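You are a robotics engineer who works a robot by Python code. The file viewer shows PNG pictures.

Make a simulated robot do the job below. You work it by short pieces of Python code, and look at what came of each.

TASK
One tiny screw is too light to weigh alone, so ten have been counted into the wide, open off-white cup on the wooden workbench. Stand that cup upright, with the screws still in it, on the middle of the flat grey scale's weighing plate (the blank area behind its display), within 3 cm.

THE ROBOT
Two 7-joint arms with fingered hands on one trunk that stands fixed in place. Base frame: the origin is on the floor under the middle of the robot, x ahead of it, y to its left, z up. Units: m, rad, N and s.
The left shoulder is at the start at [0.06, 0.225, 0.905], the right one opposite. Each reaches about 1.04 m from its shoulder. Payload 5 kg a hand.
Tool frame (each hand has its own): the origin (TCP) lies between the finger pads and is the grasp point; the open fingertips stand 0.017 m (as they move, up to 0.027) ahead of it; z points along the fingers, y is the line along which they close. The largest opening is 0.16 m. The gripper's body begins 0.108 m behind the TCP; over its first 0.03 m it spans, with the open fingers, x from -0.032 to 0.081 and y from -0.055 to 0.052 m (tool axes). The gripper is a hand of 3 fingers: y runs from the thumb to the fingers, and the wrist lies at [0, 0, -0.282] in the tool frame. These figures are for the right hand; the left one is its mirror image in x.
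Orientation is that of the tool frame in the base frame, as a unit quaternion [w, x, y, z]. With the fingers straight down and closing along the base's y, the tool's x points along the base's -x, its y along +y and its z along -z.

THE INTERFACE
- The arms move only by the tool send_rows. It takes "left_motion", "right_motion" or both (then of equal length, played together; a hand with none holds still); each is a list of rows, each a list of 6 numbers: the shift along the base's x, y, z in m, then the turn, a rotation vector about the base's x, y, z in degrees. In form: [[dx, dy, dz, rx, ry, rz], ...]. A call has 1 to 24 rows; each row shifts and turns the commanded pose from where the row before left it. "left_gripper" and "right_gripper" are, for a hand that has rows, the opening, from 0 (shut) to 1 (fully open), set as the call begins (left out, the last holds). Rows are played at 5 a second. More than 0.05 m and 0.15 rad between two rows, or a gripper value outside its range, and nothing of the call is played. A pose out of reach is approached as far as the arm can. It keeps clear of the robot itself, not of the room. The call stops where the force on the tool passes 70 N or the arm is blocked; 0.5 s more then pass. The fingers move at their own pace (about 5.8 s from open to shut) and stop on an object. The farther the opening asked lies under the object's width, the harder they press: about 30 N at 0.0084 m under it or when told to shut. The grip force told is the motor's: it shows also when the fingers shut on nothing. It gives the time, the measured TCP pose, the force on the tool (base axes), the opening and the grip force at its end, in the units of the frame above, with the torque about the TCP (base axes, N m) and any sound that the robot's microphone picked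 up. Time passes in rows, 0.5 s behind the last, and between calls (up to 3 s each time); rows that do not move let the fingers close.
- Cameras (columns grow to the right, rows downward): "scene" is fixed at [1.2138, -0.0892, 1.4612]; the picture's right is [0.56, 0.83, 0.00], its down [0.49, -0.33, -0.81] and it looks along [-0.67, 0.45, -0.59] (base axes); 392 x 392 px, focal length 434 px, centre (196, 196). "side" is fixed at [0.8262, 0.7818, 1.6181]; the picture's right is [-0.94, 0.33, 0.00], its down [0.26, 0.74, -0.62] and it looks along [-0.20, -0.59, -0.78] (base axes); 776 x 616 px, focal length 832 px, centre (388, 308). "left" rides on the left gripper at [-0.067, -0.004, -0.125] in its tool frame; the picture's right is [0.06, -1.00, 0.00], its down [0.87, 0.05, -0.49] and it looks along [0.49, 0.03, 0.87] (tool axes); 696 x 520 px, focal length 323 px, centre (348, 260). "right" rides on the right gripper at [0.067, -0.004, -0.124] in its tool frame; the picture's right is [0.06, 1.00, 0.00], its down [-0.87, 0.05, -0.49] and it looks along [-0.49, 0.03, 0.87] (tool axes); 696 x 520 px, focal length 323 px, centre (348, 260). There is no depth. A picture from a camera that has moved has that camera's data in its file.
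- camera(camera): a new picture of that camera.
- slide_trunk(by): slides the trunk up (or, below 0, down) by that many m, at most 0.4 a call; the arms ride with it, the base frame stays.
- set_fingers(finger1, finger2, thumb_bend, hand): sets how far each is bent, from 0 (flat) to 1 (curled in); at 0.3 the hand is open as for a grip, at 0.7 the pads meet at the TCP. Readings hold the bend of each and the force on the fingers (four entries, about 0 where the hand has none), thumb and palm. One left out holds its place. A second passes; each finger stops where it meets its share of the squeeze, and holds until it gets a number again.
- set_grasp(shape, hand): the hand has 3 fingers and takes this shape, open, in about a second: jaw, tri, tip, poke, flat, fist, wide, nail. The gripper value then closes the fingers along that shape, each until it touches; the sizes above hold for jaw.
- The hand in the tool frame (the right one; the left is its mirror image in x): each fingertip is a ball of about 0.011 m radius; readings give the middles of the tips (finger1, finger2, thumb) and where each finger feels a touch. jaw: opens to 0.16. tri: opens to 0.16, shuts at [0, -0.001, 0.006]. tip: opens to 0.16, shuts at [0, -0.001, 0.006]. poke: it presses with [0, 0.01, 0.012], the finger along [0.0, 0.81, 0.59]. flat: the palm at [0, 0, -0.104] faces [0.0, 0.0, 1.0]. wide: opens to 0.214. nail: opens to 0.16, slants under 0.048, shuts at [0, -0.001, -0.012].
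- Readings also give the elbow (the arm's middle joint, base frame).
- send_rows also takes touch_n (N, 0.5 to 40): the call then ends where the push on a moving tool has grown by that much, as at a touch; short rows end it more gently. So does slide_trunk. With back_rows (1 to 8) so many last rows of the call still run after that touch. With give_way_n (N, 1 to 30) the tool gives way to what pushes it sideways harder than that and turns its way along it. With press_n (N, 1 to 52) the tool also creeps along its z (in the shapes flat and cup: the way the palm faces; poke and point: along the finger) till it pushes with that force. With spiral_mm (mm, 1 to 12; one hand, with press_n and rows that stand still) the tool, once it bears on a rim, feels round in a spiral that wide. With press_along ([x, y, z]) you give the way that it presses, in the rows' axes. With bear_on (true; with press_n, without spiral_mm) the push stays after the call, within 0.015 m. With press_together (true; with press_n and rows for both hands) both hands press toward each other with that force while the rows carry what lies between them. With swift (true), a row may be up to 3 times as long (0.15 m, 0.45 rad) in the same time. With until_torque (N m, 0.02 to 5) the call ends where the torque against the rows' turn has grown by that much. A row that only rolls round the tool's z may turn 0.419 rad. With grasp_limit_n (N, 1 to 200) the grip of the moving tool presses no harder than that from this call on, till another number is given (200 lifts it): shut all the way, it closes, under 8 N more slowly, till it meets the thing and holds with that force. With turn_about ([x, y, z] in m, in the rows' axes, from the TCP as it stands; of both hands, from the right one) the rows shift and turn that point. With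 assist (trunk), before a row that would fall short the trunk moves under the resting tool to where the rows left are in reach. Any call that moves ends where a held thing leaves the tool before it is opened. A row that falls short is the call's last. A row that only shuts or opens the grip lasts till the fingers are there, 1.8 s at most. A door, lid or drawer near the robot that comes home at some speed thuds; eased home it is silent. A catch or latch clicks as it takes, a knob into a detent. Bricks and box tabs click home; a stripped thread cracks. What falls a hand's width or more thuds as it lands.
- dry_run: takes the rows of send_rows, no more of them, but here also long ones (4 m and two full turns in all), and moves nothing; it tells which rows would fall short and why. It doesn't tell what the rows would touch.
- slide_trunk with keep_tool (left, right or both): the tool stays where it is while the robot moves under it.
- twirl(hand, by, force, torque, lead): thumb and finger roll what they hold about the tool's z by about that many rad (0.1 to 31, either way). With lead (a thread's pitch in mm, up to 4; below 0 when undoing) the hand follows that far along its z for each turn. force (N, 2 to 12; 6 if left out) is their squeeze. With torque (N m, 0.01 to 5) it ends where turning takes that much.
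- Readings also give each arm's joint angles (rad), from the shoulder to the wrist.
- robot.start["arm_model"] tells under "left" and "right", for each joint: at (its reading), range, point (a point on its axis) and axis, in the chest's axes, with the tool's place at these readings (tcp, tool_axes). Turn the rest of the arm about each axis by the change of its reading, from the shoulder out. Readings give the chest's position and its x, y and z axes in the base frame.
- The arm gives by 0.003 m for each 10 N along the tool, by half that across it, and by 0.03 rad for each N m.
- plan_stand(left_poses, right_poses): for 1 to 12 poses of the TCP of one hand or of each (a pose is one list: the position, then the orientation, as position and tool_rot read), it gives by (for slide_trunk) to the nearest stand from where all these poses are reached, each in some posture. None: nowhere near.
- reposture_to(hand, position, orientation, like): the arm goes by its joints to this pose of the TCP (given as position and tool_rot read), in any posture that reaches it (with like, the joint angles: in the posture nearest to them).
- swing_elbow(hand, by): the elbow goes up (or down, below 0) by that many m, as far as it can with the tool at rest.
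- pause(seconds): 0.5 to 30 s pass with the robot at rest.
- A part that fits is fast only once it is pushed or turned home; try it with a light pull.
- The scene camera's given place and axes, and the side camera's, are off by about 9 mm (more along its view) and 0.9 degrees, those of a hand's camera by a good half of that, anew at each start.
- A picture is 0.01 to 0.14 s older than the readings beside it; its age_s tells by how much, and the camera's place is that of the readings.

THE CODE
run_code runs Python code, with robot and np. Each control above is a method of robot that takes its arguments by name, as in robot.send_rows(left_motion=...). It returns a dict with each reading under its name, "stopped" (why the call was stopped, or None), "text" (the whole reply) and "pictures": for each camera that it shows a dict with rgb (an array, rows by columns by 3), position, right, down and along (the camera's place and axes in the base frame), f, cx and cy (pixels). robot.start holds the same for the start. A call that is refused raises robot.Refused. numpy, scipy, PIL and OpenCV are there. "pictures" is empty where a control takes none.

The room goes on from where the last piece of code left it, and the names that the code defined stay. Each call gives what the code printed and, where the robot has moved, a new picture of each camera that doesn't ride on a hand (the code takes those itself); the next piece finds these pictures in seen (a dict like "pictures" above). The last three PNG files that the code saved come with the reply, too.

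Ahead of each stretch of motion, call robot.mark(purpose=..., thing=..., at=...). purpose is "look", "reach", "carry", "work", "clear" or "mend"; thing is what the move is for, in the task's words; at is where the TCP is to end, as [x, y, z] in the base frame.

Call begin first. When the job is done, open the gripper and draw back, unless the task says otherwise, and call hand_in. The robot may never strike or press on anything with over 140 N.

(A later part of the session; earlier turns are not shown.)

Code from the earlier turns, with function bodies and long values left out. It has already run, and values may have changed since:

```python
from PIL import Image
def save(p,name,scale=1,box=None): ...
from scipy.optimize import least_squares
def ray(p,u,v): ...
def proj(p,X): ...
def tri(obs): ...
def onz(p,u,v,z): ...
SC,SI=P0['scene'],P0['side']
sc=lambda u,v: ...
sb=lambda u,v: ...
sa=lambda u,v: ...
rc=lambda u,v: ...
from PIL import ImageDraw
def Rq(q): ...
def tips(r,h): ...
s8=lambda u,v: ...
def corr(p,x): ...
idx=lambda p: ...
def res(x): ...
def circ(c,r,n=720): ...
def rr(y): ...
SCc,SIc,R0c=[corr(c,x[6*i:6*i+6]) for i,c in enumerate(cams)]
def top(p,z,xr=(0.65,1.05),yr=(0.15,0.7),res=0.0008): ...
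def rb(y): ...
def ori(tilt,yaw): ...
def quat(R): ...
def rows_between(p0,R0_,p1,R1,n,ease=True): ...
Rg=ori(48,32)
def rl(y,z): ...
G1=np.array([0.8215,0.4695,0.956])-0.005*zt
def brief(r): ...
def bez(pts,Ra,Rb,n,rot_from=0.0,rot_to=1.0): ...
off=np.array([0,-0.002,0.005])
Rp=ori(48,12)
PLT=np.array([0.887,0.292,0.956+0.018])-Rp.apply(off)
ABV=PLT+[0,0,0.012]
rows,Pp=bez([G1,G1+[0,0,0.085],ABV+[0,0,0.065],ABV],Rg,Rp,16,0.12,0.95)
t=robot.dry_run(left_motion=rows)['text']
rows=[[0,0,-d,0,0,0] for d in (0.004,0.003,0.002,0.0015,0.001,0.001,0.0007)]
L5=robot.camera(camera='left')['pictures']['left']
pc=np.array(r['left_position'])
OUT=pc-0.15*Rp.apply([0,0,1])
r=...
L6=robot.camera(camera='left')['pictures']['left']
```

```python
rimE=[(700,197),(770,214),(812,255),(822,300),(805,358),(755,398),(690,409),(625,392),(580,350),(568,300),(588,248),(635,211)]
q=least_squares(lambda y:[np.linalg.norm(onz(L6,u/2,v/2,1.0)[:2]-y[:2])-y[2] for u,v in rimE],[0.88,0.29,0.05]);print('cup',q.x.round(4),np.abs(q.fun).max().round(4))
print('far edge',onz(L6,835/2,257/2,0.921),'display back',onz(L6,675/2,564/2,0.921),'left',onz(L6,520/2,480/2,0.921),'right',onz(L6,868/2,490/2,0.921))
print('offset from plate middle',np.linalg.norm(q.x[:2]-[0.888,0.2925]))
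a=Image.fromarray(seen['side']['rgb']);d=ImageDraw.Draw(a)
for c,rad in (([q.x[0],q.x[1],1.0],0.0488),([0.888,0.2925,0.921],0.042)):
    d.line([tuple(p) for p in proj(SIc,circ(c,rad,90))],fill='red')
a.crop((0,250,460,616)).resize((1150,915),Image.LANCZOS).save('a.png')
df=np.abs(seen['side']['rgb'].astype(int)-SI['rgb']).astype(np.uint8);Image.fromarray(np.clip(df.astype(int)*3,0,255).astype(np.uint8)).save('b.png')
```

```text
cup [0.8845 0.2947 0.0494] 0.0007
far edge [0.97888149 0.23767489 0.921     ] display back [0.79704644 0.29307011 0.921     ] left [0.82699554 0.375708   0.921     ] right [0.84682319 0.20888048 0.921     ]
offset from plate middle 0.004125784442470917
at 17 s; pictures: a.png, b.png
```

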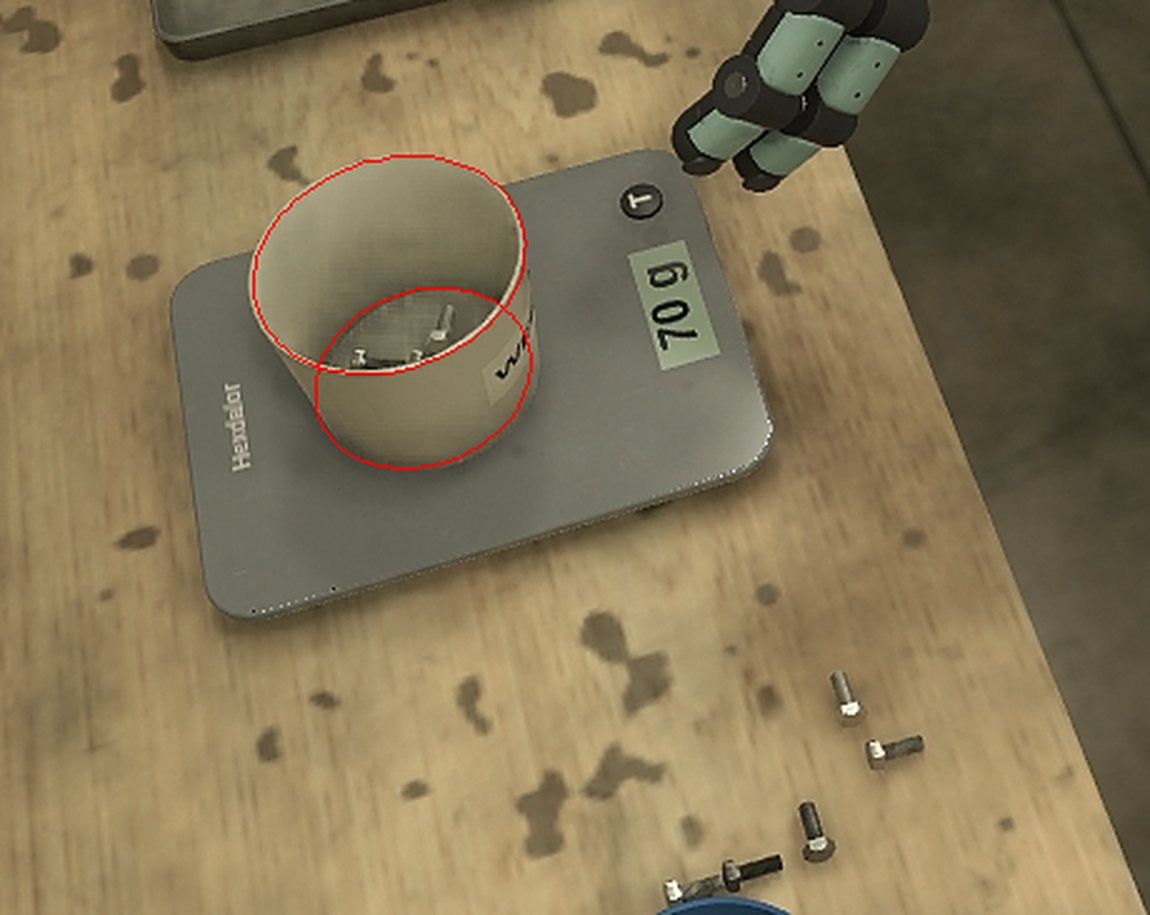

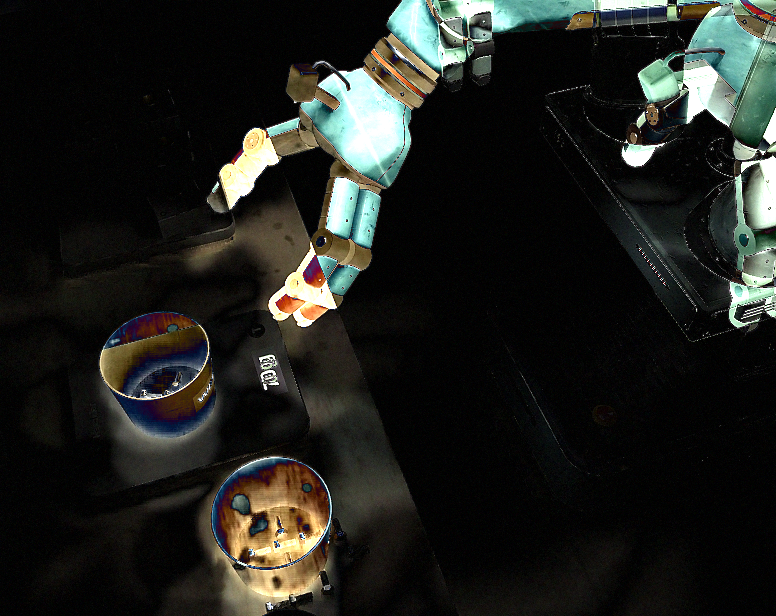

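Request:
hand_in()

```text
Handed in.
```

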